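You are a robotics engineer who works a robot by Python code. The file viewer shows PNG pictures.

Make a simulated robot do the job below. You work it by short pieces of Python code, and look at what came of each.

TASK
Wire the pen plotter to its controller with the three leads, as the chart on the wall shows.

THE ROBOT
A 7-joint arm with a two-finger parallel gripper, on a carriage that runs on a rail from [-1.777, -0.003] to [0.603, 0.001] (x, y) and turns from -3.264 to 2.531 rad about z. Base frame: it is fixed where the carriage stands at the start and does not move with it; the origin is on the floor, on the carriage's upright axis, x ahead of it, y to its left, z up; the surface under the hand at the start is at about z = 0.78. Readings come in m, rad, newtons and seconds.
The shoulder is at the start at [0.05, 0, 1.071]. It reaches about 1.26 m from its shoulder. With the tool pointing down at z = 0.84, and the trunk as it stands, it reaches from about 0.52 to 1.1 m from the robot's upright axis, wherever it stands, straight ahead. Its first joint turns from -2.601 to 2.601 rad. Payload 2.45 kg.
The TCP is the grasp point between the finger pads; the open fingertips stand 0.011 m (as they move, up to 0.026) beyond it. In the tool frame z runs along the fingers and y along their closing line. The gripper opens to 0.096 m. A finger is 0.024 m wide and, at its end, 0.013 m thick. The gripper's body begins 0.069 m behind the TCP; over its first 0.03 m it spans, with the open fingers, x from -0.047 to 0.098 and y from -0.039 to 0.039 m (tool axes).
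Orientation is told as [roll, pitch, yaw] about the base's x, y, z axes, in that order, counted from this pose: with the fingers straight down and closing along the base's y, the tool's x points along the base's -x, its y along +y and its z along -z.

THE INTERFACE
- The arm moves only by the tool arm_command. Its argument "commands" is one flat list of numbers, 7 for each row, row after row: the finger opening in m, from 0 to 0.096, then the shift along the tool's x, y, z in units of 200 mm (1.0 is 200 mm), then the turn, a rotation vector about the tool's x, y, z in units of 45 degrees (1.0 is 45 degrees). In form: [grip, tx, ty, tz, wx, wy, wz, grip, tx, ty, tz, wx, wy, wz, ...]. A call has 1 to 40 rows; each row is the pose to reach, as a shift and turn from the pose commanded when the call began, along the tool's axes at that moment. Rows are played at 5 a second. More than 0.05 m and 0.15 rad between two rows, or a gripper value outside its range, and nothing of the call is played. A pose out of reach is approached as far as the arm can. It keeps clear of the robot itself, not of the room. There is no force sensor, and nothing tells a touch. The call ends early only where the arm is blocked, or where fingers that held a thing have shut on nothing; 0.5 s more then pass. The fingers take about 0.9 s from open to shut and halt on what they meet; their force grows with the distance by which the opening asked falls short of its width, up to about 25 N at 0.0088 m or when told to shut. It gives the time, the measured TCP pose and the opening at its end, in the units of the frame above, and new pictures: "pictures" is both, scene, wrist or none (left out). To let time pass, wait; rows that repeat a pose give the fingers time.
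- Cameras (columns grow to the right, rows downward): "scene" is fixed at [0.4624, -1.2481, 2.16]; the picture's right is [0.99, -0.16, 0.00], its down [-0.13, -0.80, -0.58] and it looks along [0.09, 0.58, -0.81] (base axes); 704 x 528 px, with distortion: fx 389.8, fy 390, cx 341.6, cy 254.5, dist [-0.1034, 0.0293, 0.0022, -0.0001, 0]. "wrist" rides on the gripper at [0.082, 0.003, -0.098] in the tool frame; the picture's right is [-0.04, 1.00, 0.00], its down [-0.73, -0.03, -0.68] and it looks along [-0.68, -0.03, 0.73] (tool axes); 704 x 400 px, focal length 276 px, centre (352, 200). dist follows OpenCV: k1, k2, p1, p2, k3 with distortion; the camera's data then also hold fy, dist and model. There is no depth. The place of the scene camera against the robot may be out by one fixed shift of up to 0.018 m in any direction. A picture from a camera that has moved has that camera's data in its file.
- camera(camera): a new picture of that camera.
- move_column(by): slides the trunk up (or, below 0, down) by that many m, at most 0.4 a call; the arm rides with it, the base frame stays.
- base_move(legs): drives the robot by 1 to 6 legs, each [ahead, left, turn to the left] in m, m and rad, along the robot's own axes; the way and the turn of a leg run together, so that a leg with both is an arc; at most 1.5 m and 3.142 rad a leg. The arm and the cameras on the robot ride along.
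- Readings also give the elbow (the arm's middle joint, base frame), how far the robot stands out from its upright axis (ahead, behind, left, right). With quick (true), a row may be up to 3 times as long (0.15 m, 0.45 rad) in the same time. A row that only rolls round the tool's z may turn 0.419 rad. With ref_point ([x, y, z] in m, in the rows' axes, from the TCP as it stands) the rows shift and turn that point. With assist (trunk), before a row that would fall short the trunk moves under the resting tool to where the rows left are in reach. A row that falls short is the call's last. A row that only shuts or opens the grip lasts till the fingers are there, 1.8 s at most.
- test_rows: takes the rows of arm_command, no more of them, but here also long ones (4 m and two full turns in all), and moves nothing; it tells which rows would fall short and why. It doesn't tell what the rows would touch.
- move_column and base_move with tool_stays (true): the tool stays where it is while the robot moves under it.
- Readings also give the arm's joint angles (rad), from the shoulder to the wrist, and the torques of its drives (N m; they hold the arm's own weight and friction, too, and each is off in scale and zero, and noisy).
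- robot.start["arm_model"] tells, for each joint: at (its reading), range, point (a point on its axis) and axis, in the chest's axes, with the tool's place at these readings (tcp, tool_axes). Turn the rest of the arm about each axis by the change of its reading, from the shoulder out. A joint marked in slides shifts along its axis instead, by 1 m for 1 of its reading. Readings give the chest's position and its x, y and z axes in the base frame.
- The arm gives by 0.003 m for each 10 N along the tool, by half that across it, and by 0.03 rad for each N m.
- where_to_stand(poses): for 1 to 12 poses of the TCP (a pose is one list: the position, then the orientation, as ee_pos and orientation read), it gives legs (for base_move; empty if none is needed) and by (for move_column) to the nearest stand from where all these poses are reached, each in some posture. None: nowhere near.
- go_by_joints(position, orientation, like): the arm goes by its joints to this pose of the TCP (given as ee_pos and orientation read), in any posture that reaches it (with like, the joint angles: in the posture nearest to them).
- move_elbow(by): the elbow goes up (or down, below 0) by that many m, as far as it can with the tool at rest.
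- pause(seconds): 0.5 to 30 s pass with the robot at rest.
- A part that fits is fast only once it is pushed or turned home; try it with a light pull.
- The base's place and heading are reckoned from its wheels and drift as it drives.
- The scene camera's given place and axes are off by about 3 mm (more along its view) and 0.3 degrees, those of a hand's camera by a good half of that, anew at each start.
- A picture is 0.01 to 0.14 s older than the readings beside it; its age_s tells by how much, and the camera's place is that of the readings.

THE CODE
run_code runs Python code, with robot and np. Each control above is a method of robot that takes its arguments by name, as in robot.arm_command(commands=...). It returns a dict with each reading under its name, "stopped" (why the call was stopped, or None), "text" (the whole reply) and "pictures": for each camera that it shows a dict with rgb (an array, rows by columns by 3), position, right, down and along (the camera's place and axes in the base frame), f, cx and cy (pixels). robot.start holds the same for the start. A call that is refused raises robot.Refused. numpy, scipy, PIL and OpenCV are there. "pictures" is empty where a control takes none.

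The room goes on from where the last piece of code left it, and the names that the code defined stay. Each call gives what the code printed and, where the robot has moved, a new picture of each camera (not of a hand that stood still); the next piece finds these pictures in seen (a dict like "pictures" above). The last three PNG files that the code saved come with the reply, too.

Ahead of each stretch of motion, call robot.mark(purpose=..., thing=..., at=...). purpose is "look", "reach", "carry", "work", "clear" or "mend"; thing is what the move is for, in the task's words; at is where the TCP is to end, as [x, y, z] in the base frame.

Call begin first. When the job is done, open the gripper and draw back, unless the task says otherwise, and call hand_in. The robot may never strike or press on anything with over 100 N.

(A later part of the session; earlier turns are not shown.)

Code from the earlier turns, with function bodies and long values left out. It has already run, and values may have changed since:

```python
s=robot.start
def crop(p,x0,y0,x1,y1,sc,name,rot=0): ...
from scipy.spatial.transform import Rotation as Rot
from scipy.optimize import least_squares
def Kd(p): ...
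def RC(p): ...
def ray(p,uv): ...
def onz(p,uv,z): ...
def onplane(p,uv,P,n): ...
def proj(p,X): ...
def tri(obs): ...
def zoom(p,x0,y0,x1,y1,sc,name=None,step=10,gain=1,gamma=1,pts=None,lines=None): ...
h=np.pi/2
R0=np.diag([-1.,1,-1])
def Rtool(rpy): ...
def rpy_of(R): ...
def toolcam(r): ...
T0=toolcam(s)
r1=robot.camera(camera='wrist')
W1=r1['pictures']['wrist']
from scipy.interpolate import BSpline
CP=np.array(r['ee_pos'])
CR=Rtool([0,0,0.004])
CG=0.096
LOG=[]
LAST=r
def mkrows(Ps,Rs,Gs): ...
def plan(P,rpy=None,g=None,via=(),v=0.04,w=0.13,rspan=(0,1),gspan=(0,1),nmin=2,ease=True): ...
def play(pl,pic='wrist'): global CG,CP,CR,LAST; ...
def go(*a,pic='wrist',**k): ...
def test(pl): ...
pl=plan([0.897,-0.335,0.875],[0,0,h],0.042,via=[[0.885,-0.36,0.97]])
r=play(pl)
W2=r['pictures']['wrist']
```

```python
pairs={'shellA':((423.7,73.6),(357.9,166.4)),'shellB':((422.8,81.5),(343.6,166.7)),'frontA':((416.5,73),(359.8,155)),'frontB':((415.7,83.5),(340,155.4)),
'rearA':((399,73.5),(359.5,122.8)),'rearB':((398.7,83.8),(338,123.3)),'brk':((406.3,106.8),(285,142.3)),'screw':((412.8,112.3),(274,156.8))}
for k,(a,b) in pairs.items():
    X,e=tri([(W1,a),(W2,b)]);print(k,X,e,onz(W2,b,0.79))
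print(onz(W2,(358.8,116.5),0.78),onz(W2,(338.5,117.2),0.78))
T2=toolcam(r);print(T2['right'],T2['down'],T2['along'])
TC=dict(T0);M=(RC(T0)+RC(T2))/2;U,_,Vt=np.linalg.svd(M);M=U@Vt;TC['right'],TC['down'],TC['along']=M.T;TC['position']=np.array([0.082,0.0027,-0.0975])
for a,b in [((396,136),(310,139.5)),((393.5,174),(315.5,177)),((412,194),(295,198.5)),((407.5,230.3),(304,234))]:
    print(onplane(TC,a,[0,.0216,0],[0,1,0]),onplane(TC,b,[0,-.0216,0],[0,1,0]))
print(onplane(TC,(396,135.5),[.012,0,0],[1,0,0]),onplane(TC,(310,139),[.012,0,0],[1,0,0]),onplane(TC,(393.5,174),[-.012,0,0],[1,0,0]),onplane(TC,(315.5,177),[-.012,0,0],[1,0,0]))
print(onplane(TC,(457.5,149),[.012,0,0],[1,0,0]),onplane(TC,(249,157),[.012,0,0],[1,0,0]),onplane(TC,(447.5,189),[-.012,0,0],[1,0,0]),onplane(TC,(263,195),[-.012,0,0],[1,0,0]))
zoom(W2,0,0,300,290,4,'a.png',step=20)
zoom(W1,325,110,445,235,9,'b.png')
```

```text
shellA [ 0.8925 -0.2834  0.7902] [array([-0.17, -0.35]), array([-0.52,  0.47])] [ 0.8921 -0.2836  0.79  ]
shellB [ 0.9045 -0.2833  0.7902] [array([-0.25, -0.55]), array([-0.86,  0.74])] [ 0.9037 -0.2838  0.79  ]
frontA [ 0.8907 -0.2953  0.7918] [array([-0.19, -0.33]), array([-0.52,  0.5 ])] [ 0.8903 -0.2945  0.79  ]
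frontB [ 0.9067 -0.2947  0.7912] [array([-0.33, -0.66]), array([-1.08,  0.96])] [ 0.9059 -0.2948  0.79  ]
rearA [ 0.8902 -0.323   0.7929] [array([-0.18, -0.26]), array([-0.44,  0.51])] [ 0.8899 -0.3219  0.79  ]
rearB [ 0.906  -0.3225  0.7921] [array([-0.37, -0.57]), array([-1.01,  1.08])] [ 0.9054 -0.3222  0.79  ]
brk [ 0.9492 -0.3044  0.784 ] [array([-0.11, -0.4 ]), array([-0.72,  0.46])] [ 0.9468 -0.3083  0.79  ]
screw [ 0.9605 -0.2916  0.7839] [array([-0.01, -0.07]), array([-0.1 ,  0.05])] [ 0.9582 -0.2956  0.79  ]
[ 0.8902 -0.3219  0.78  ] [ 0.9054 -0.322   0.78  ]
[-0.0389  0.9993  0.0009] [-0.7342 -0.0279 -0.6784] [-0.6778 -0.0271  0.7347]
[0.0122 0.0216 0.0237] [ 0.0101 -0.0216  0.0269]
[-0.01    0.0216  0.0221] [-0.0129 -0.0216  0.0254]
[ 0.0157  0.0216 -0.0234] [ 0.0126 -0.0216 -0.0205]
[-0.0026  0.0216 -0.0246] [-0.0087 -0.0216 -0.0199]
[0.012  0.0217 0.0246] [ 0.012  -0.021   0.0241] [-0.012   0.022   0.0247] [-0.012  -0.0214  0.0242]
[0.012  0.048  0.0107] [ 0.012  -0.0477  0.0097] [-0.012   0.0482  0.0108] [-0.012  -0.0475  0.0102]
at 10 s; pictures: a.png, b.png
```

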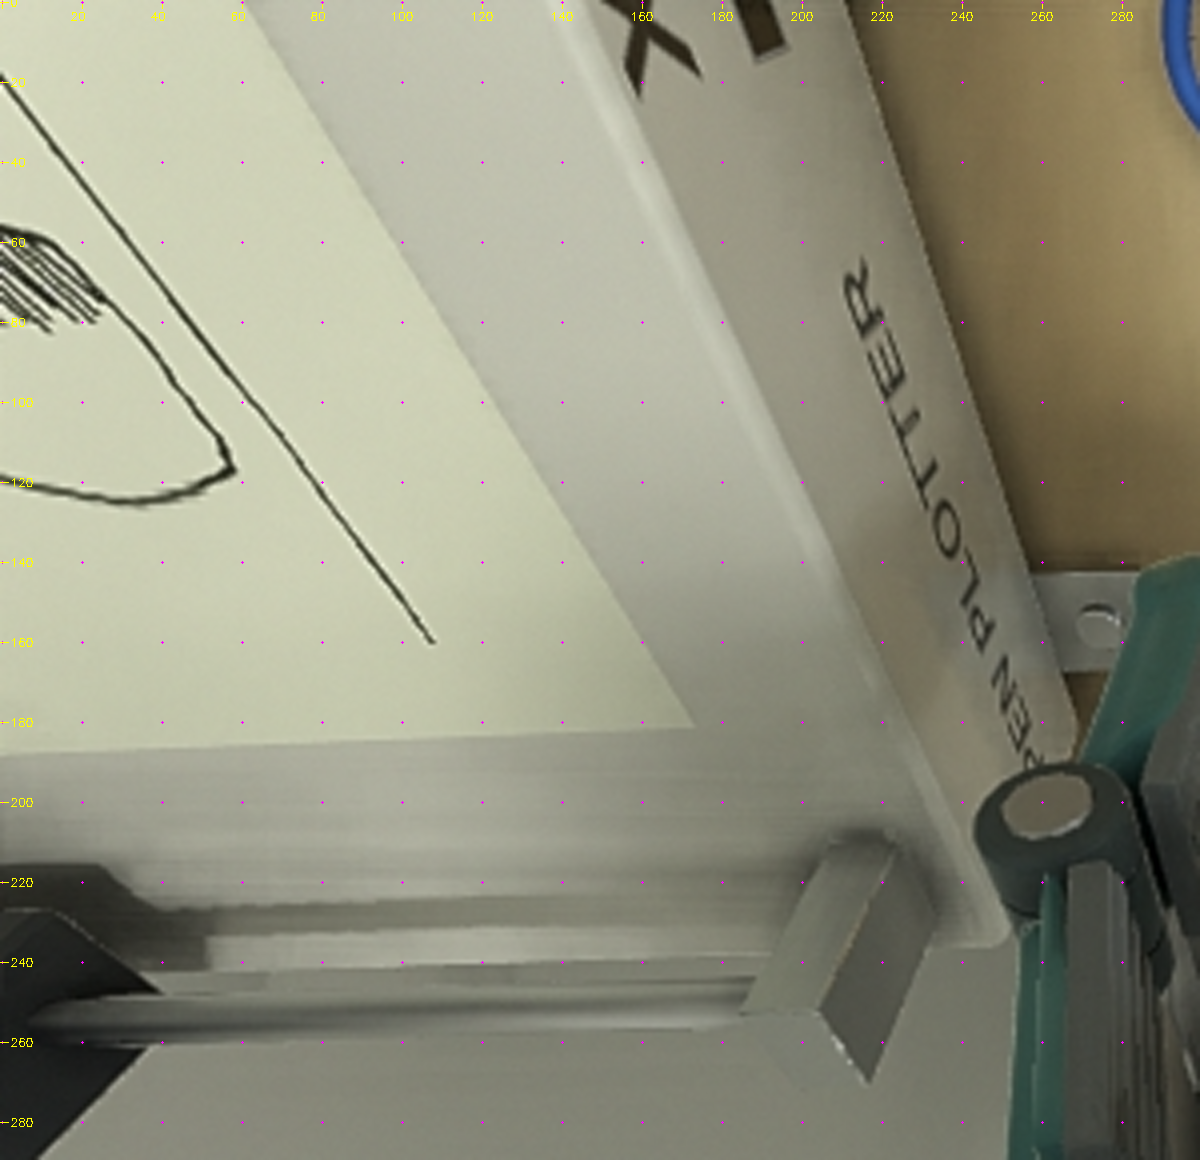

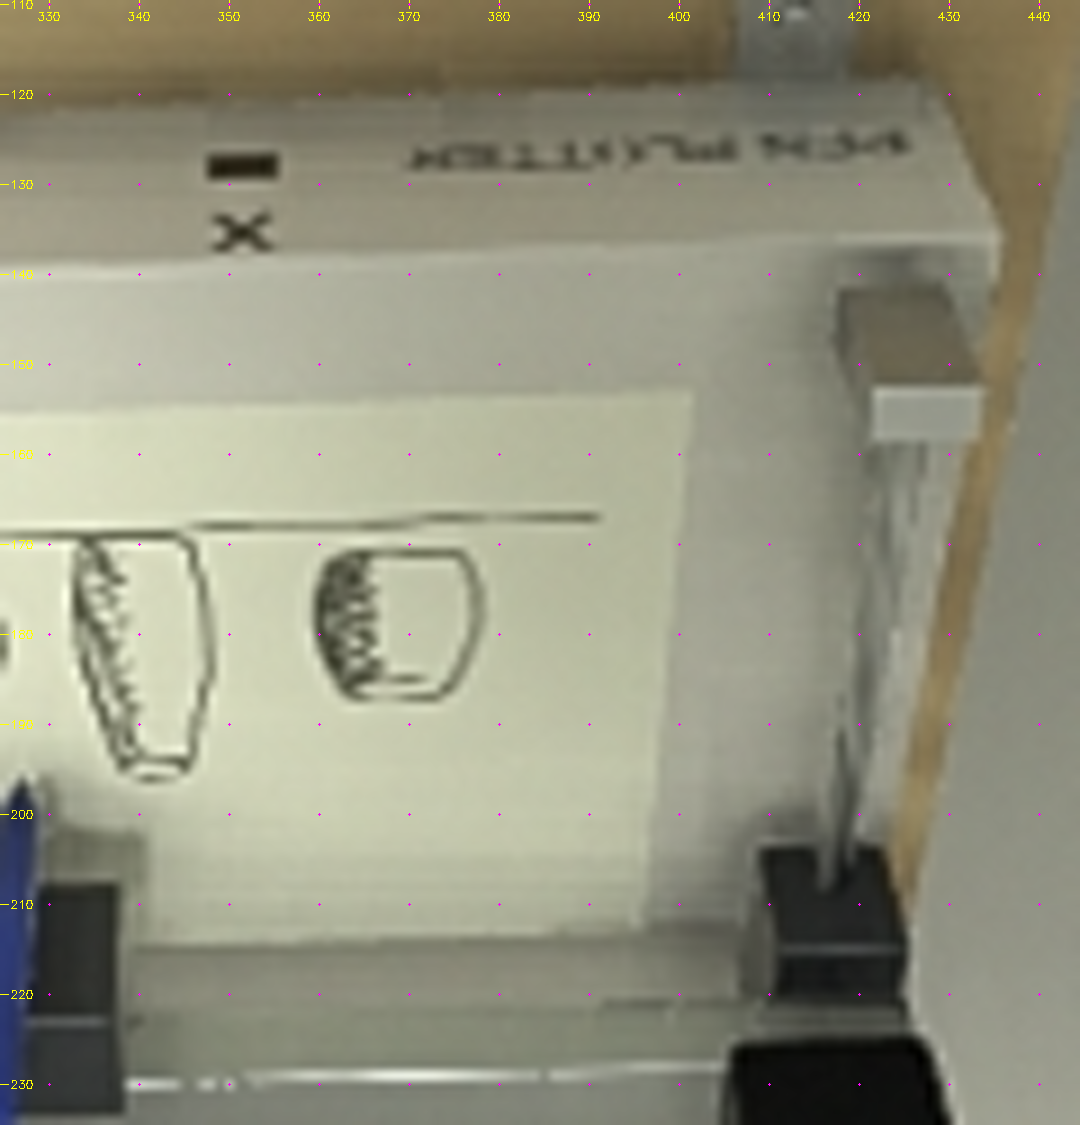

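```python
TC['position']=np.array([0.082,0.0024,-0.0971])
def camat(r,P=None,R=None):
    P=r['CP'] if P is None else P;R=r['CR'] if R is None else R
    q=dict(r['pictures']['wrist']);q['position']=P+R@TC['position']
    for k in('right','down','along'): q[k]=R@TC[k]
    return q
for k,(a,b) in {'paper':((401.6,153),(173,181)),'line':((391.3,167),(108,160.3)),'X':((351.4,135.4),(162,7)),'post':((433.7,152.5),(216.7,270)),'post2':((421.4,152.7),(204,252.3))}.items(): print(k,tri([(W1,a),(W2,b)]),tri([(W1,a),(camat(LOG[0]),b)]))
robot.mark(purpose='reach',thing='blue lead, plotter end',at=[0.898,-0.3115,0.8085])
r=go([0.8985,-0.3115,0.825],[0,0,h],0.036,via=[[0.8985,-0.314,0.85]]);W3=r['pictures']['wrist'];print(W3['position'],camat(r)['position'])
zoom(W3,270,105,450,245,6,'a.png');zoom(W3,490,130,680,260,6,'b.png');zoom(W3,0,0,300,330,3.5,'c.png',step=20)
```

```text
paper (array([ 1.0056, -0.315 ,  0.8424]), [array([ 0.14, -0.49]), array([-1.62,  0.14])]) (array([ 1.009 , -0.3145,  0.8391]), [array([-0.03,  0.06]), array([ 0.31, -0.03])])
line (array([ 1.0362, -0.3308,  0.8413]), [array([ 0.12, -0.22]), array([-0.95, -0.11])]) (array([ 1.0388, -0.3309,  0.8391]), [array([-0.16,  0.24]), array([1.26, 0.14])])
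X (array([ 0.9695, -0.4008,  0.8399]), [array([ 0.02, -0.7 ]), array([-3.07,  0.16])]) (array([ 0.9752, -0.4011,  0.832 ]), [array([-0.  , -0.06]), array([-0.13,  0.01])])
post (array([ 0.9828, -0.271 ,  0.8775]), [array([ 0.19, -0.85]), array([-2.29,  0.7 ])]) (array([ 0.986 , -0.27  ,  0.8743]), [array([ 0.05, -0.24]), array([-0.58,  0.18])])
post2 (array([ 0.9821, -0.2906,  0.8785]), [array([ 0.17, -0.7 ]), array([-2.09,  0.53])]) (array([ 0.9854, -0.2899,  0.8753]), [array([ 0.01, -0.07]), array([-0.14,  0.04])])
# 1 rows 4 t 10.8 stopped None 
 cmd [ 0.8985 -0.3115  0.825 ] [0.     0.     1.5708] 
 got [0.8987, -0.3099, 0.8246] [-0.001, 0.003, 1.569] grip 0.0373 
 q [0.496, 1.527, 0.089, 0.11, -0.002, -1.525, -2.059] tau [-1.09, 20.72, -0.87, -0.94, -0.14, 0.28, -0.33]
[ 0.8945 -0.3915  0.9242] [ 0.8961 -0.3935  0.9221]
at 11 s; pictures: scene, wrist, a.png, b.png, c.png
```

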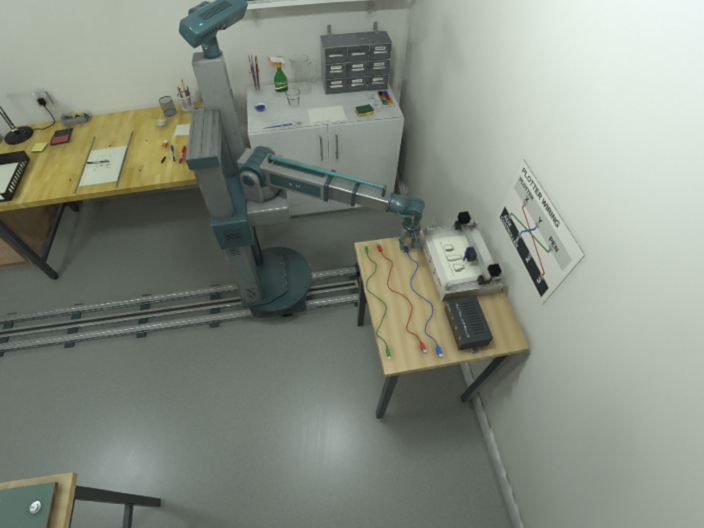

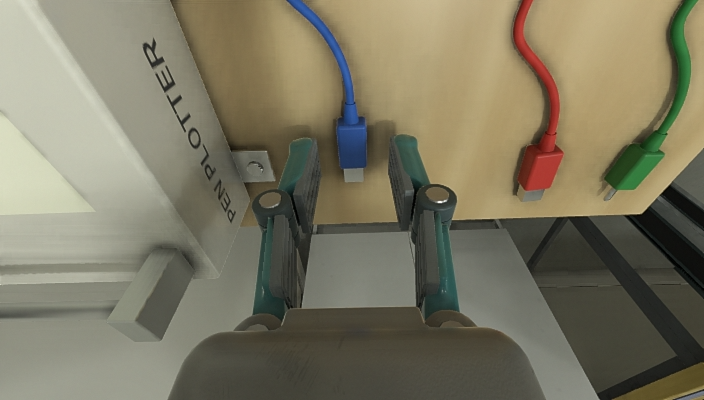

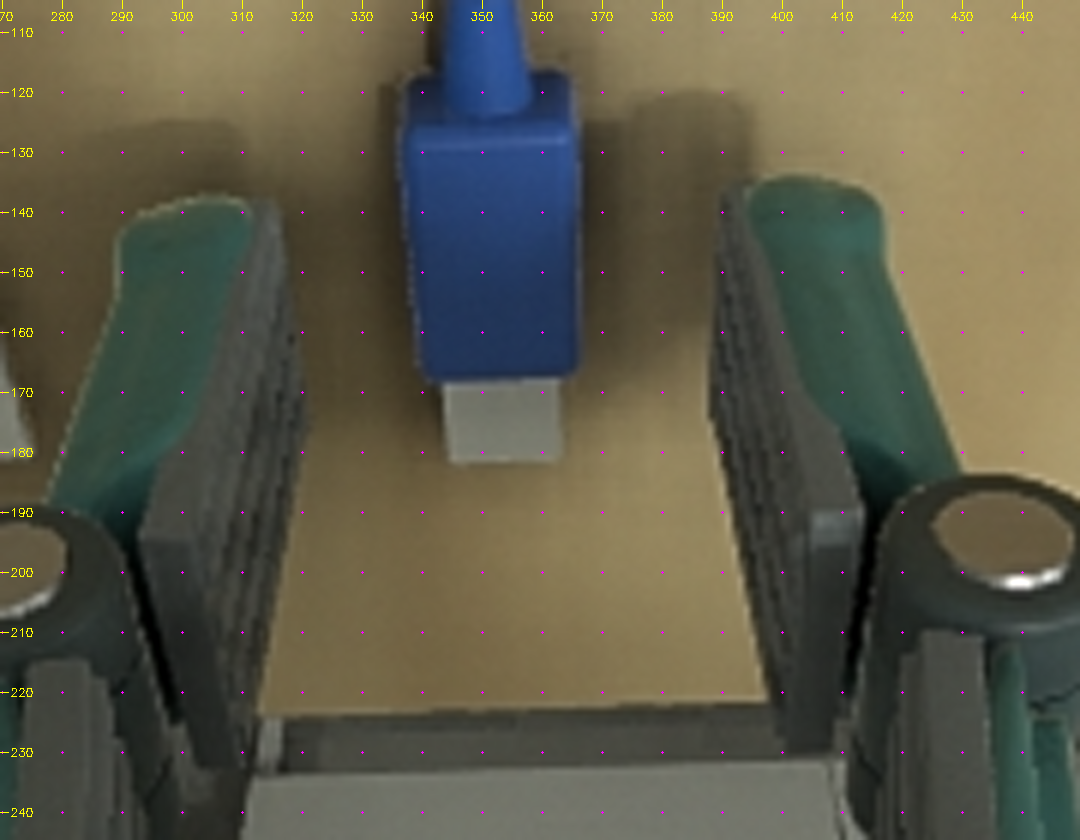

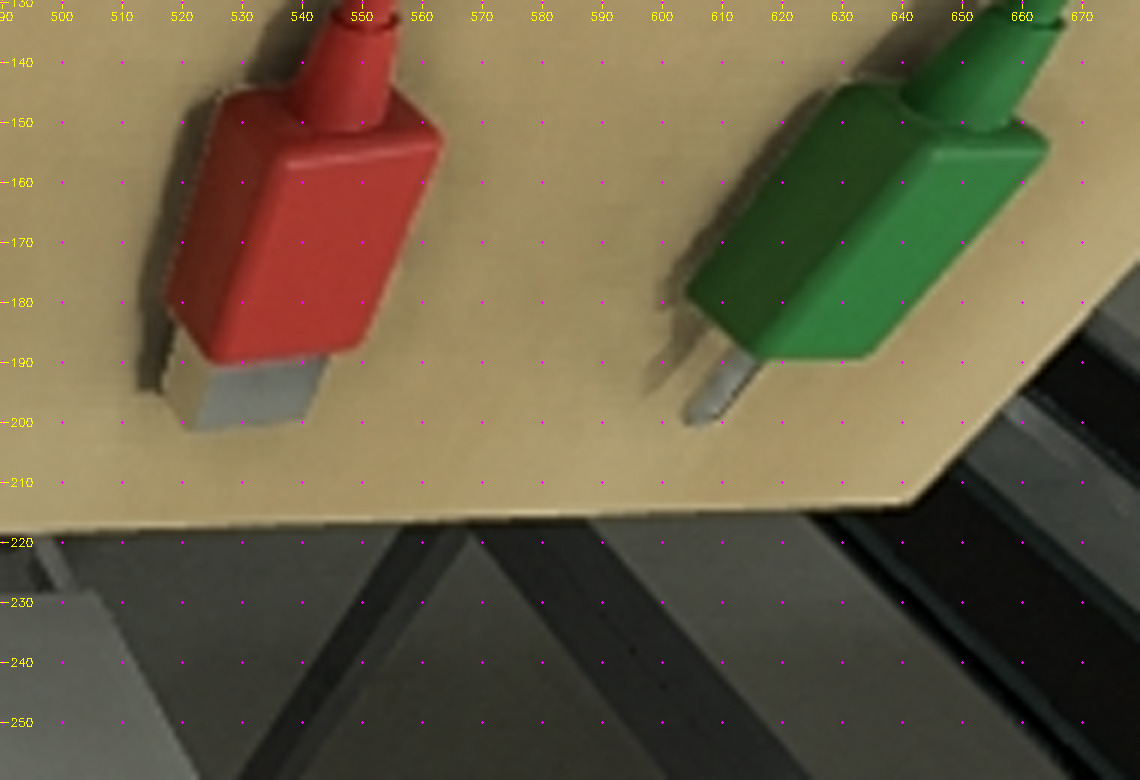

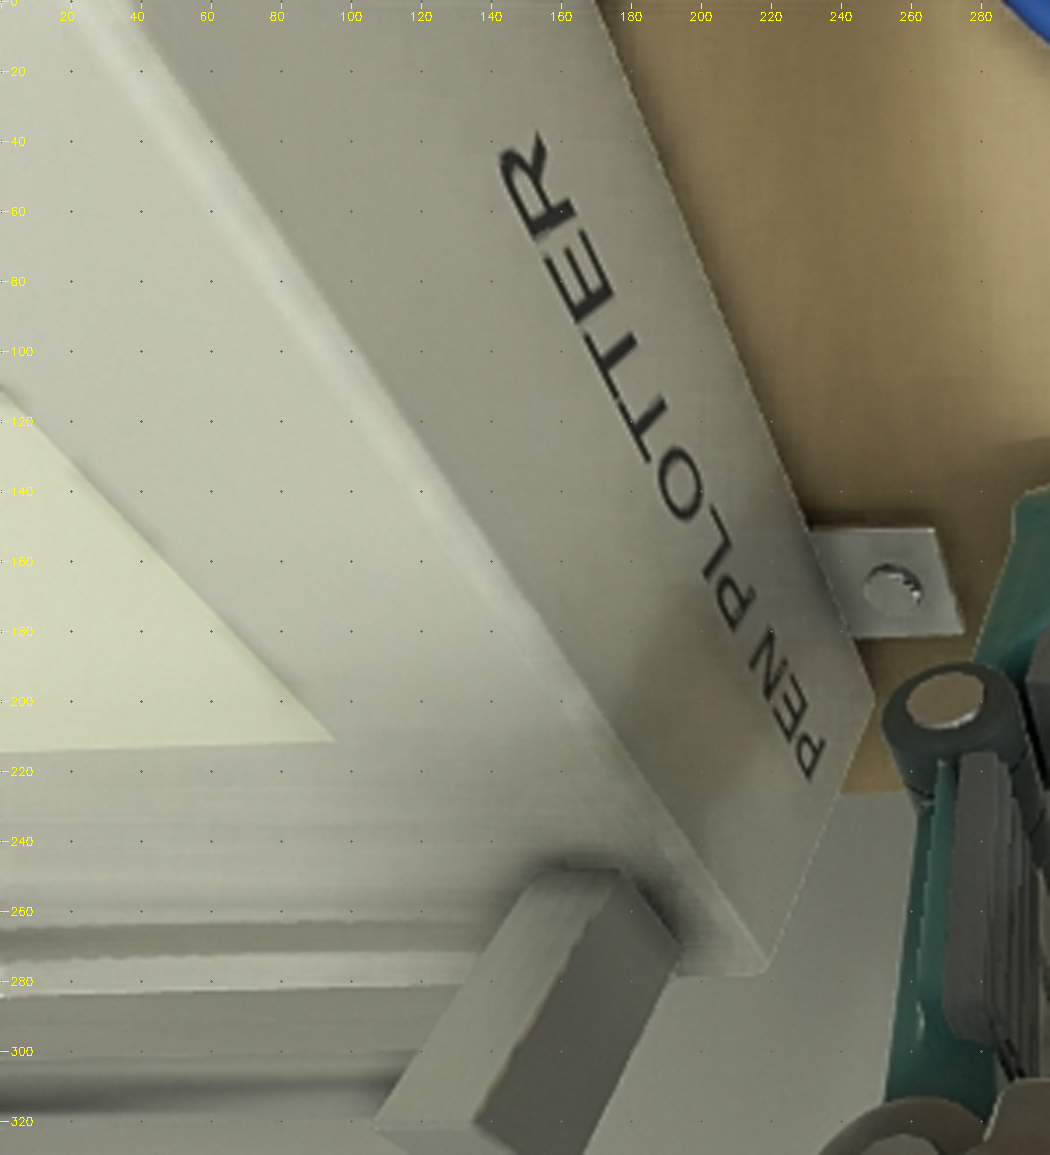

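```python
AM=s['arm_model']
def fk(r):
    q=r['joint angles'];P=np.array(AM['tcp']);R=np.array(AM['tool_axes']).T
    for i in range(6,-1,-1):
        d=q[i]-AM['at'][i];ax=np.array(AM['axis'][i]);ax/=np.linalg.norm(ax);pt=np.array(AM['point'][i])
        if AM['slides'][i]: P=P+ax*d
        else:
            Q=Rot.from_rotvec(ax*d).as_matrix();P=pt+Q@(P-pt);R=Q@R
    C=np.array(r['chest axes']).T
    return C@P+np.array(r['chest position']),C@R
def poses_of(r):
    p=r['pictures']['wrist'];Rc=RC(p)@RC(TC).T;Pc=p['position']-Rc@TC['position']
    return {'cmd':(r['CP'],r['CR']),'ee':(np.array(r['ee_pos']),Rtool(r['orientation'])),'cam':(Pc,Rc),'fk':fk(r)}
def showposes(r):
    for k,(P,R) in poses_of(r).items(): print('  ',k,P,rpy_of(R))
for q in LOG: showposes(q)
def mv(c,d):
    q=dict(c);Q=Rot.from_rotvec(d[3:]).as_matrix();q['position']=c['position']+d[:3]
    for k in('right','down','along'): q[k]=Q@c[k]
    return q
def pj(c,X):
    Xc=(np.array(X,float)-c['position'])@RC(c);return Xc[...,:2]/Xc[...,2:]*276+[352,200]
def BA(cams,obs,sp=0.0007,sr=0.002,spx=0.3):
    ck=list(cams);pk=list(obs);X0=np.array([tri([(cams[c],uv) for c,uv in obs[k].items()])[0] for k in pk])
    def un(x): return {c:mv(cams[c],x[6*i:6*i+6]) for i,c in enumerate(ck)},dict(zip(pk,x[6*len(ck):].reshape(-1,3)))
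    def f(x):
        C,X=un(x);e=[(pj(C[c],X[k])-uv)/spx for k in pk for c,uv in obs[k].items()]
        return np.r_[np.ravel(e),(x[:6*len(ck)].reshape(-1,6)/([sp]*3+[sr]*3)).ravel()]
    o=least_squares(f,np.r_[np.zeros(6*len(ck)),X0.ravel()],x_scale=0.001,loss='soft_l1');C,X=un(o.x)
    for i,c in enumerate(ck): print(c,o.x[6*i:6*i+6]*1000)
    for k in pk: print(k,X[k],[list(map(float,np.round(pj(C[c],X[k])-uv,1))) for c,uv in obs[k].items()])
    return C,X
cams={1:W1,2:camat(LOG[0]),3:camat(LOG[1])}
obs={'shellA':{1:(423.7,73.6),2:(357.9,166.4),3:(363.5,181.5)},'shellB':{1:(422.8,81.5),2:(343.6,166.7),3:(344.4,182)},
'brk':{1:(406.3,106.8),2:(285,142.3),3:(266.6,150.3)},'paper':{1:(401.6,153),2:(173,181),3:(95.5,211.3)},'post2':{1:(421.4,152.7),2:(204,252.3),3:(134.7,320)},
'tc':{2:(581,193.5),3:(641.3,213.9)},'rs1':{2:(481.4,182.4),3:(520.8,201.5)},'rs2':{2:(496,181.2),3:(540.3,199.9)},'gp':{2:(548,181),3:(606,199.6)},'pb':{1:(428,118),3:(249.3,200)}}
C,X=BA(cams,obs)
for z in (0.789,0.79,0.791): print([onz(C[3],a,z) for a in [(336.5,126.5),(366,125.5),(366,167.2),(339.3,168)]])
print([onz(C[3],a,0.78) for a in [(337.5,116.8),(365,116)]])
```

```text
cmd [ 0.897 -0.335  0.875] [0.     0.     1.5708]
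   ee [ 0.8956 -0.3348  0.8754] [0.    0.002 1.568]
   cam [ 0.8939 -0.3338  0.8766] [-0.0004  0.0017  1.5679]
   fk [ 0.8939 -0.334   0.8751] [-0.0006  0.0028  1.5684]
   cmd [ 0.8985 -0.3115  0.825 ] [0.     0.     1.5708]
   ee [ 0.8987 -0.3099  0.8246] [-0.001  0.003  1.569]
   cam [ 0.897  -0.3096  0.827 ] [0.0018 0.001  1.5673]
   fk [ 0.8973 -0.3108  0.8255] [-0.0007  0.0027  1.5675]
1 [-0.1757 -0.2095 -0.107  -1.2135  0.3458 -0.0583]
2 [-0.41   -0.0938  0.0932 -0.1055  1.2262 -0.344 ]
3 [ 0.7909  0.3234  0.0134  0.6156 -0.6896  0.2045]
shellA [ 0.8942 -0.2828  0.7856] [[-0.0, -0.0], [0.3, -0.1], [-0.2, 0.1]]
shellB [ 0.9062 -0.2827  0.7854] [[-0.1, -0.3], [0.1, 0.0], [-0.1, 0.0]]
brk [ 0.952  -0.304   0.7793] [[-0.0, 0.2], [-0.2, -0.1], [0.2, 0.1]]
paper [ 1.0073 -0.3157  0.8407] [[-0.1, 0.0], [0.1, 0.3], [-0.0, -0.2]]
post2 [ 0.9845 -0.2906  0.8756] [[0.1, -0.2], [-0.1, -0.1], [0.0, 0.1]]
tc [ 0.6817 -0.2338  0.7739] [[-0.1, 0.2], [0.0, -0.2]]
rs1 [ 0.7869 -0.2603  0.7843] [[-0.0, 0.1], [0.0, -0.0]]
rs2 [ 0.7753 -0.2623  0.7855] [[0.0, -0.1], [-0.0, 0.1]]
gp [ 0.7278 -0.2582  0.7825] [[0.0, -0.0], [-0.0, 0.0]]
pb [ 0.9758 -0.2619  0.7769] [[-0.0, 0.2], [0.1, -0.0]]
[array([ 0.9079, -0.3233,  0.789 ]), array([ 0.8924, -0.3233,  0.789 ]), array([ 0.8925, -0.2964,  0.789 ]), array([ 0.9083, -0.2964,  0.789 ])]
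[array([ 0.9078, -0.3238,  0.79  ]), array([ 0.8924, -0.3238,  0.79  ]), array([ 0.8925, -0.2971,  0.79  ]), array([ 0.9082, -0.2971,  0.79  ])]
[array([ 0.9078, -0.3243,  0.791 ]), array([ 0.8925, -0.3243,  0.791 ]), array([ 0.8926, -0.2978,  0.791 ]), array([ 0.9082, -0.2978,  0.791 ])]
[array([ 0.9077, -0.3243,  0.78  ]), array([ 0.8926, -0.3242,  0.78  ])]
at 11 s; pictures: none, as the robot has not moved
```

```python
def pool(r,keys=('ee','cam','fk')):
    d=poses_of(r);return np.mean([d[k][0] for k in keys],0),Rot.from_matrix([d[k][1] for k in keys]).mean().as_matrix()
rb={'ee_pos':[0.8209,-0.3967,1.1494],'orientation':[0.002,0,0.004],'joint angles':[0.672,2.002,0.112,0.134,0.0,-2.002,-0.672],'chest position':[0.2669,0.0003,1.0709],'chest axes':[[1.0,0.0044,-0.0001],[-0.0044,1.0,0.0],[0.0001,0.0,1.0]],'pictures':{'wrist':W1},'CP':np.array([0.8209,-0.3967,1.1494]),'CR':Rtool([0,0,0.004])}
showposes(rb)
ss=dict(s);ss['CP']=np.array(s['ee_pos']);ss['CR']=R0;showposes(ss)
cams={1:camat(rb,*pool(rb)),2:camat(LOG[0],*pool(LOG[0])),3:camat(LOG[1],*pool(LOG[1]))}
C,X=BA(cams,obs,sp=0.0006,sr=0.001)
print(C[3]['position'])
for z in (0.789,0.791): print([onz(C[3],a,z) for a in [(336.5,126.5),(366,125.5),(366,167.2),(339.3,168)]])
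print([onz(C[3],a,0.78) for a in [(337.5,116.8),(365,116)]])
```

```text
cmd [ 0.8209 -0.3967  1.1494] [0.    0.    0.004]
   ee [ 0.8209 -0.3967  1.1494] [0.002 0.    0.004]
   cam [ 0.8208 -0.3939  1.1521] [ 0.0009 -0.001   0.0036]
   fk [ 0.8206 -0.3966  1.1494] [0.     0.0002 0.0044]
   cmd [ 0.8219 -0.3993  1.1506] [0. 0. 0.]
   ee [ 0.8219 -0.3993  1.1506] [-0.001 -0.001  0.   ]
   cam [ 0.8209 -0.3977  1.15  ] [-0.0006 -0.0007  0.0001]
   fk [ 0.8225 -0.3973  1.1513] [-0.      0.0001 -0.    ]
1 [-0.2129  0.7271 -0.0764  0.4975  0.1462  0.398 ]
2 [ 0.1584 -0.097  -0.1751  0.0117  0.3166 -0.7149]
3 [ 0.0476 -0.464   0.267  -0.0651 -0.2611  0.4397]
shellA [ 0.8926 -0.2836  0.788 ] [[0.0, 0.1], [0.3, -0.1], [-0.2, 0.1]]
shellB [ 0.9045 -0.2835  0.7878] [[-0.1, -0.2], [0.0, -0.0], [-0.1, 0.0]]
brk [ 0.9498 -0.3047  0.7817] [[-0.0, 0.2], [-0.2, -0.2], [0.2, 0.1]]
paper [ 1.0046 -0.3161  0.8423] [[0.0, -0.1], [0.1, 0.3], [-0.1, -0.2]]
post2 [ 0.9819 -0.2913  0.877 ] [[0.2, -0.3], [-0.1, -0.2], [0.0, 0.1]]
tc [ 0.6836 -0.2353  0.777 ] [[-0.1, 0.3], [0.1, -0.2]]
rs1 [ 0.7867 -0.2612  0.7867] [[-0.0, 0.1], [0.0, -0.1]]
rs2 [ 0.7753 -0.2632  0.788 ] [[0.0, -0.1], [-0.0, 0.1]]
gp [ 0.7286 -0.2592  0.7853] [[-0.0, 0.0], [0.0, -0.0]]
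pb [ 0.9736 -0.2628  0.7788] [[-0.0, 0.2], [0.1, -0.0]]
[ 0.8951 -0.3923  0.9232]
[array([ 0.9063, -0.3224,  0.789 ]), array([ 0.8907, -0.3223,  0.789 ]), array([ 0.8909, -0.2953,  0.789 ]), array([ 0.9068, -0.2954,  0.789 ])]
[array([ 0.9062, -0.3234,  0.791 ]), array([ 0.8908, -0.3234,  0.791 ]), array([ 0.8909, -0.2967,  0.791 ]), array([ 0.9066, -0.2968,  0.791 ])]
[array([ 0.9061, -0.3235,  0.78  ]), array([ 0.8909, -0.3234,  0.78  ])]
at 11 s; pictures: none, as the robot has not moved
```

```python
CP=np.array([0.8976,-0.3103,0.826]);CR=Rtool([0,0.002,1.568])
def cat(*pls): return np.concatenate([p[0] for p in pls]),sum([list(p[1]) for p in pls],[]),np.concatenate([p[2] for p in pls])
def thengrip(pl,g,n=1): return cat(pl,([pl[0][-1]]*n,[pl[1][-1]]*n,[g]*n))
r=play(thengrip(plan([0.8986,-0.3115,0.807],[0,0,1.567],v=0.012),0.0));showposes(r)
W4=r['pictures']['wrist'];zoom(W4,300,110,410,220,9,'a.png')
```

```text
# 2 rows 5 t 12.7 stopped None 
 cmd [ 0.8986 -0.3115  0.807 ] [0.    0.    1.567] 
 got [0.8999, -0.3129, 0.8064] [-0.001, 0.002, 1.569] grip 0.0163 
 q [0.497, 1.499, 0.091, 0.112, -0.002, -1.497, -2.061] tau [-1.15, 21.43, -2.63, -2.24, -0.09, 0.11, -0.4]
   cmd [ 0.8986 -0.3115  0.807 ] [0.    0.    1.567]
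   ee [ 0.8999 -0.3129  0.8064] [-0.001  0.002  1.569]
   cam [ 0.8976 -0.311   0.8085] [-0.0003 -0.0002  1.5672]
   fk [ 0.8996 -0.3128  0.8068] [-0.0007  0.0027  1.5686]
at 13 s; pictures: scene, wrist, a.png
```

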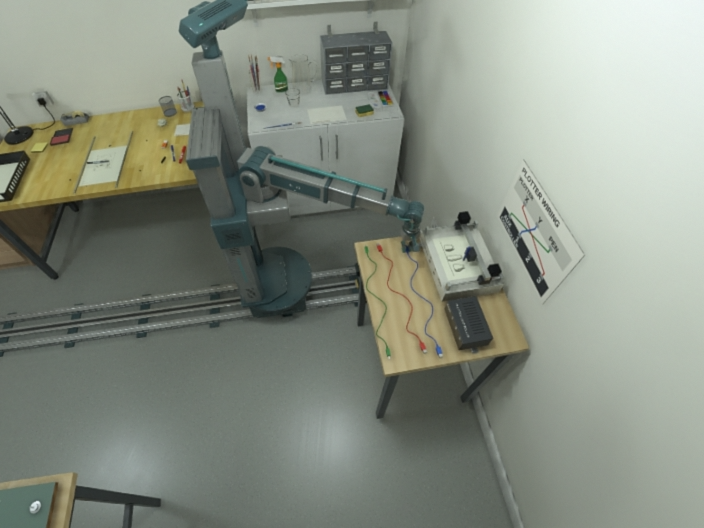

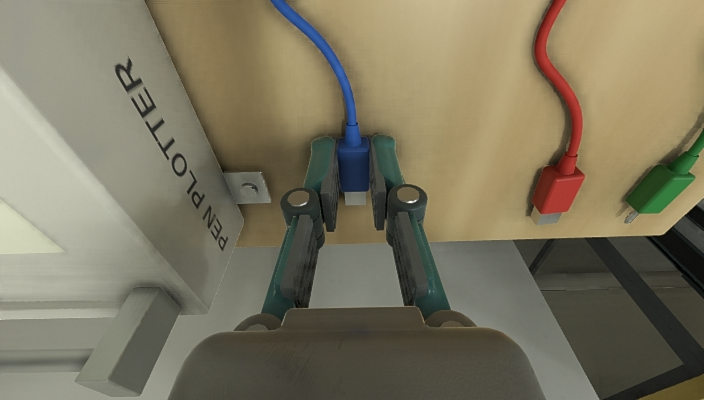

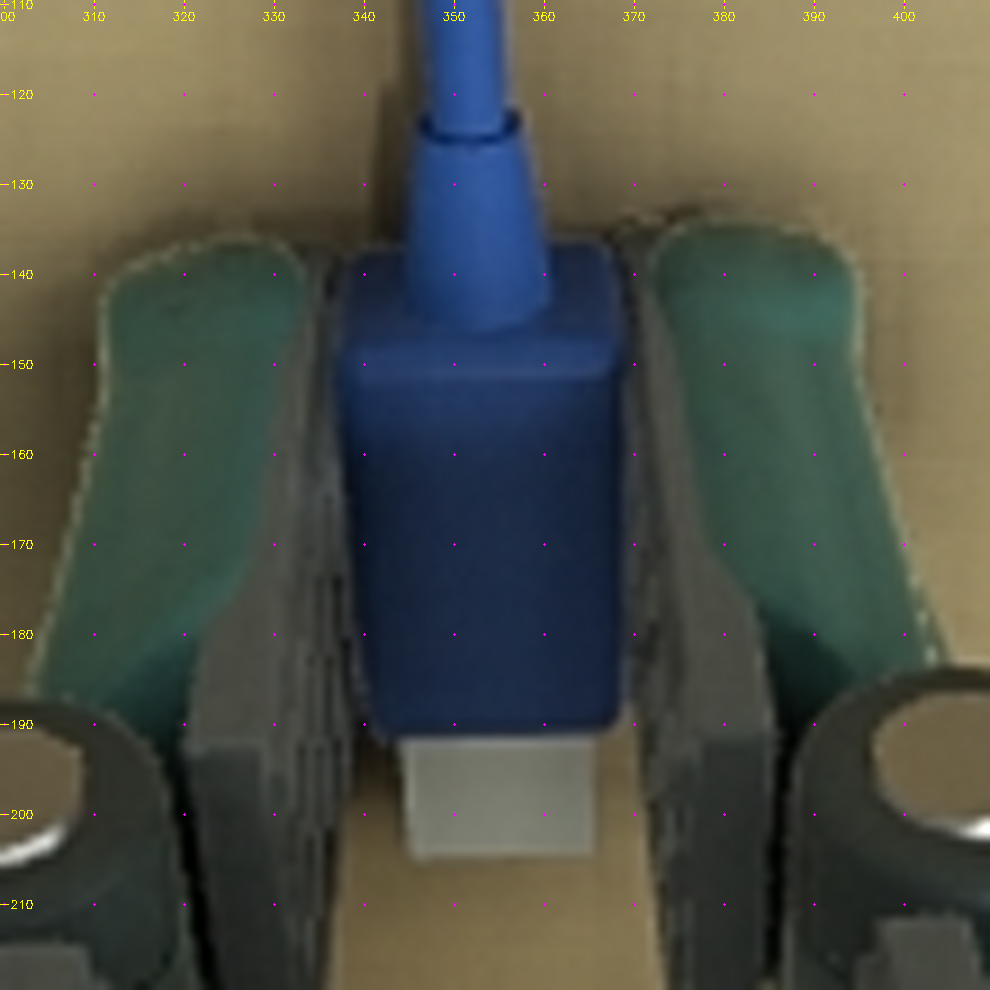

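```python
for z in (0.017,0.019,0.021): print('shell',[onz(TC,a,z) for a in [(345,204.9),(365.6,204.4)]])
for z in (0.015,0.017): print('top',[onz(TC,a,z) for a in [(337,149.3),(369,148.2),(368.8,190.6),(340.5,191.7)]])
print('bot',[onz(TC,a,0.027) for a in [(338,137.5),(367.5,136.5)]])
robot.mark(purpose='carry',thing='blue lead to plotter port Y',at=[0.935,-0.4615,0.826])
pl=plan([0.925,-0.4615,0.832],[0,0,0],via=[[0.898,-0.315,0.86],[0.905,-0.455,0.86]],v=0.03,rspan=(0.1,0.9))
test(pl)
r=play(pl);showposes(r);W5=r['pictures']['wrist'];zoom(W5,300,140,410,270,8,'a.png')
```

```text
shell [array([-0.0269, -0.0059,  0.017 ]), array([-0.0269,  0.0059,  0.017 ])]
shell [array([-0.0288, -0.006 ,  0.019 ]), array([-0.0288,  0.0059,  0.019 ])]
shell [array([-0.0307, -0.0062,  0.021 ]), array([-0.0307,  0.006 ,  0.021 ])]
top [array([ 0.0115, -0.0075,  0.015 ]), array([0.0115, 0.0076, 0.015 ]), array([-0.0149,  0.0076,  0.015 ]), array([-0.0151, -0.0076,  0.015 ])]
top [array([ 0.0102, -0.0077,  0.017 ]), array([0.0103, 0.0077, 0.017 ]), array([-0.0166,  0.0077,  0.017 ]), array([-0.0168, -0.0078,  0.017 ])]
bot [array([ 0.0109, -0.0075,  0.027 ]), array([0.0108, 0.0074, 0.027 ])]
every row is in reach
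# 3 rows 16 t 16.5 stopped None 
 cmd [ 0.925  -0.4615  0.832 ] [ 0.  0. -0.] 
 got [0.9262, -0.4625, 0.83] [0.003, -0.005, 0.005] grip 0.0163 
 q [0.656, 1.539, 0.143, 0.162, 0.005, -1.539, -0.658] tau [-0.91, 24.98, -0.53, -0.82, -0.17, 0.31, -0.2]
   cmd [ 0.925  -0.4615  0.832 ] [ 0.  0. -0.]
   ee [ 0.9262 -0.4625  0.83  ] [ 0.003 -0.005  0.005]
   cam [ 0.9259 -0.4599  0.8318] [ 0.0035 -0.0034  0.0051]
   fk [ 0.9254 -0.4623  0.83  ] [ 0.0039 -0.0029  0.0063]
at 16 s; pictures: scene, wrist, a.png
```

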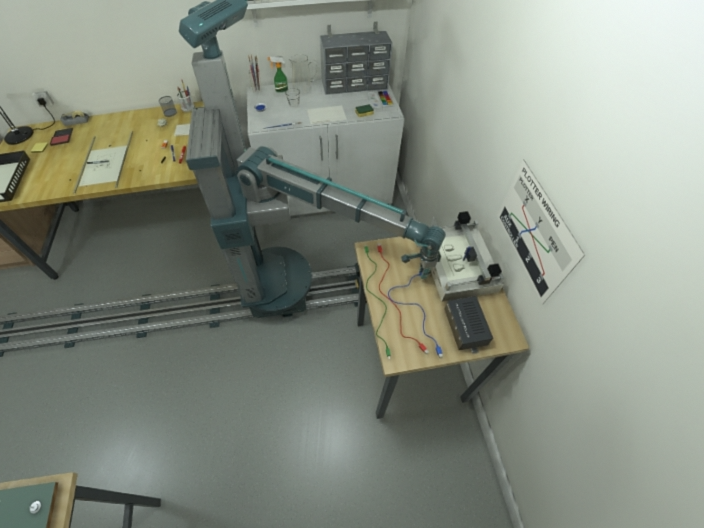

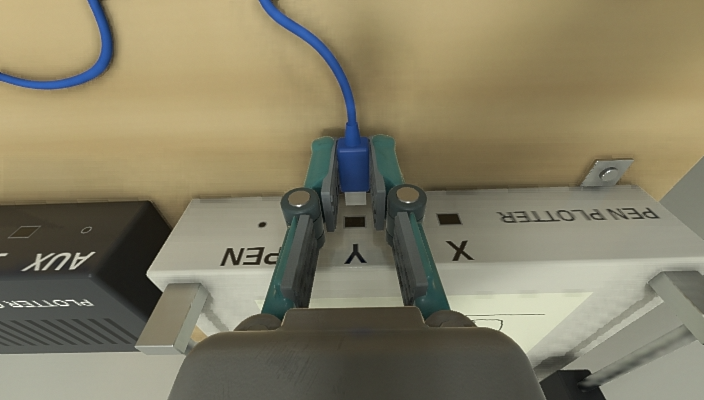

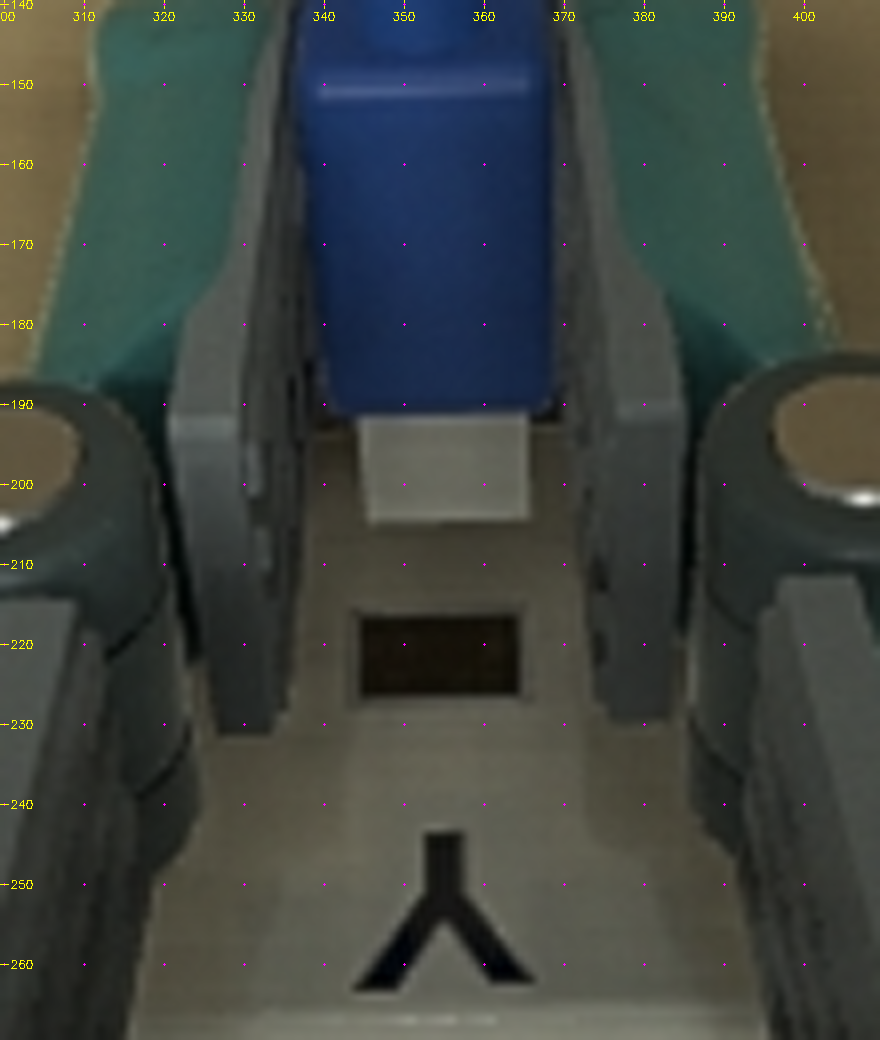

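```python
zoom(W5,425,150,704,310,5,'a.png');zoom(W5,0,190,280,360,5,'b.png',gamma=0.8);zoom(W4,520,145,704,245,8,'c.png')
```

```text
at 16 s; pictures: a.png, b.png, c.png
```

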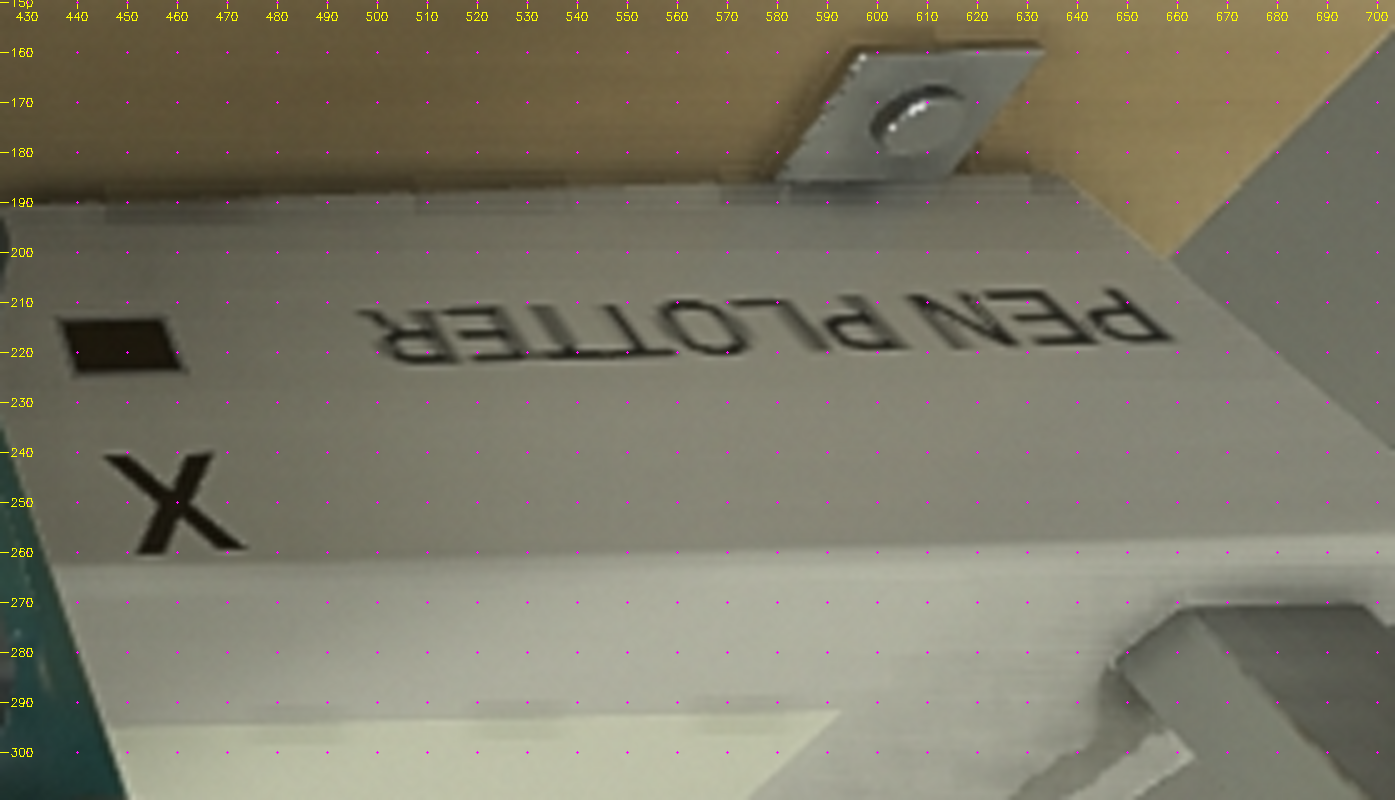

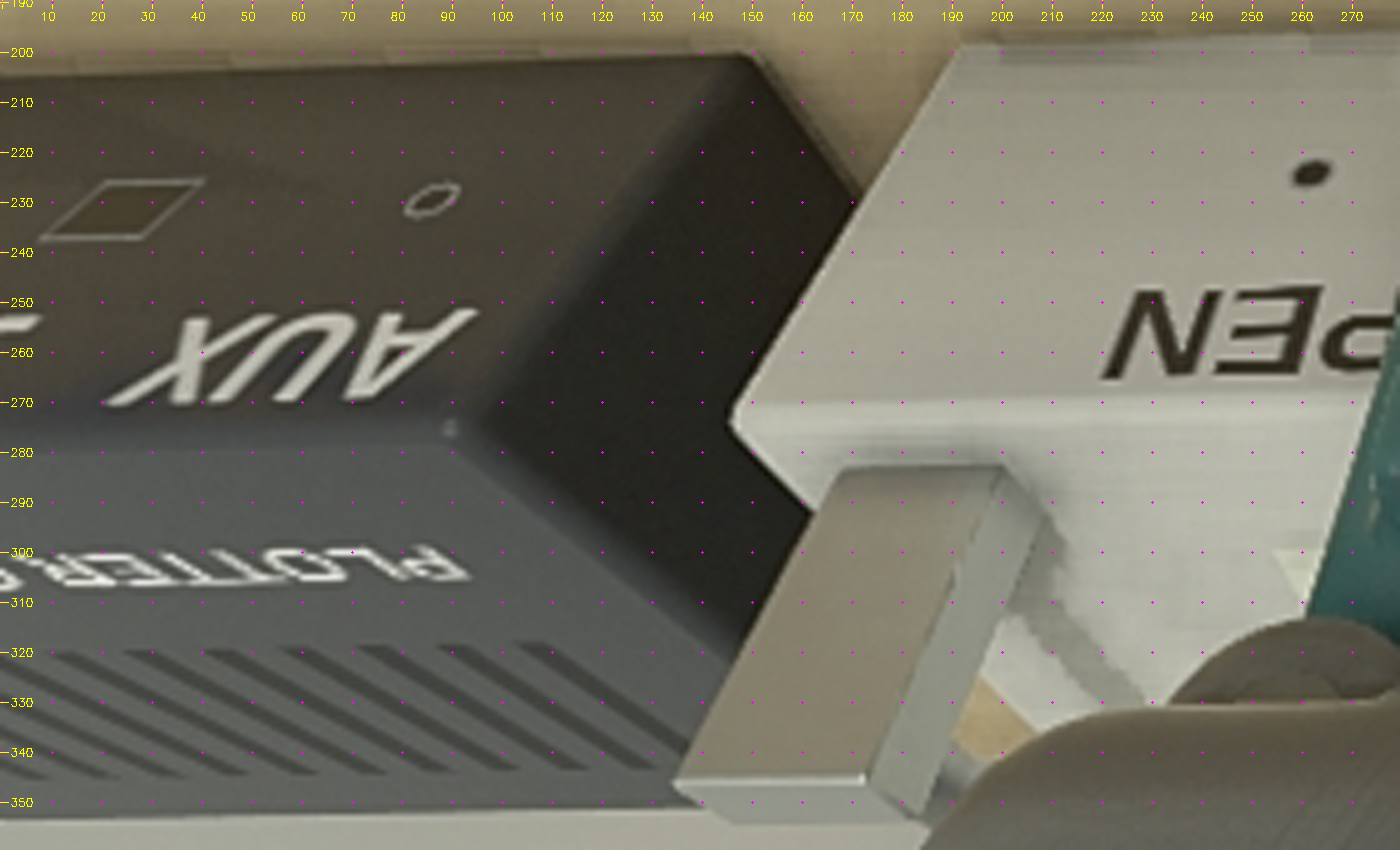

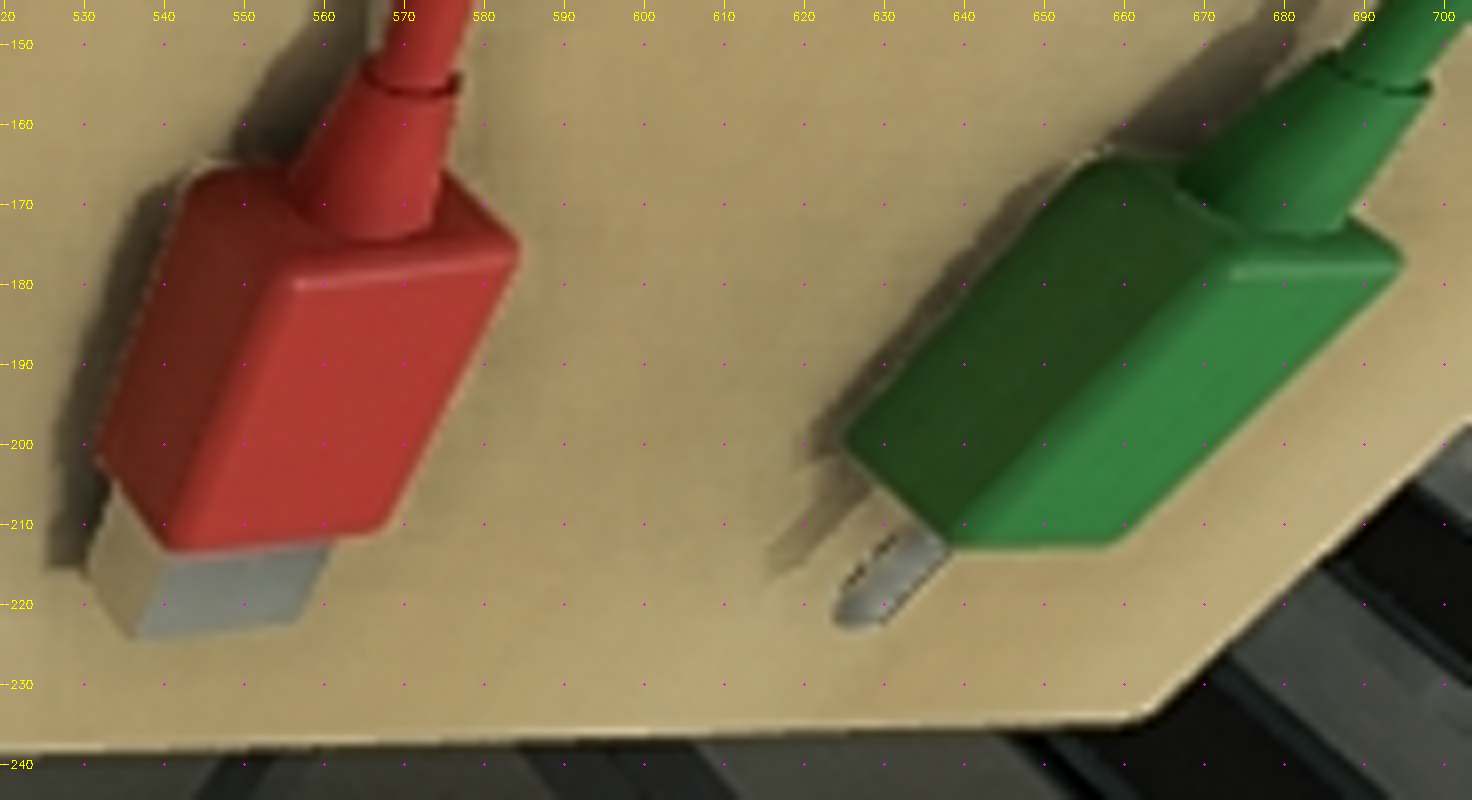

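```python
zoom(W4,40,150,290,400,5,'a.png');zoom(W2,140,0,230,90,10,'b.png');zoom(W1,120,115,335,170,7,'c.png',gamma=0.7)
```

```text
at 16 s; pictures: a.png, b.png, c.png
```

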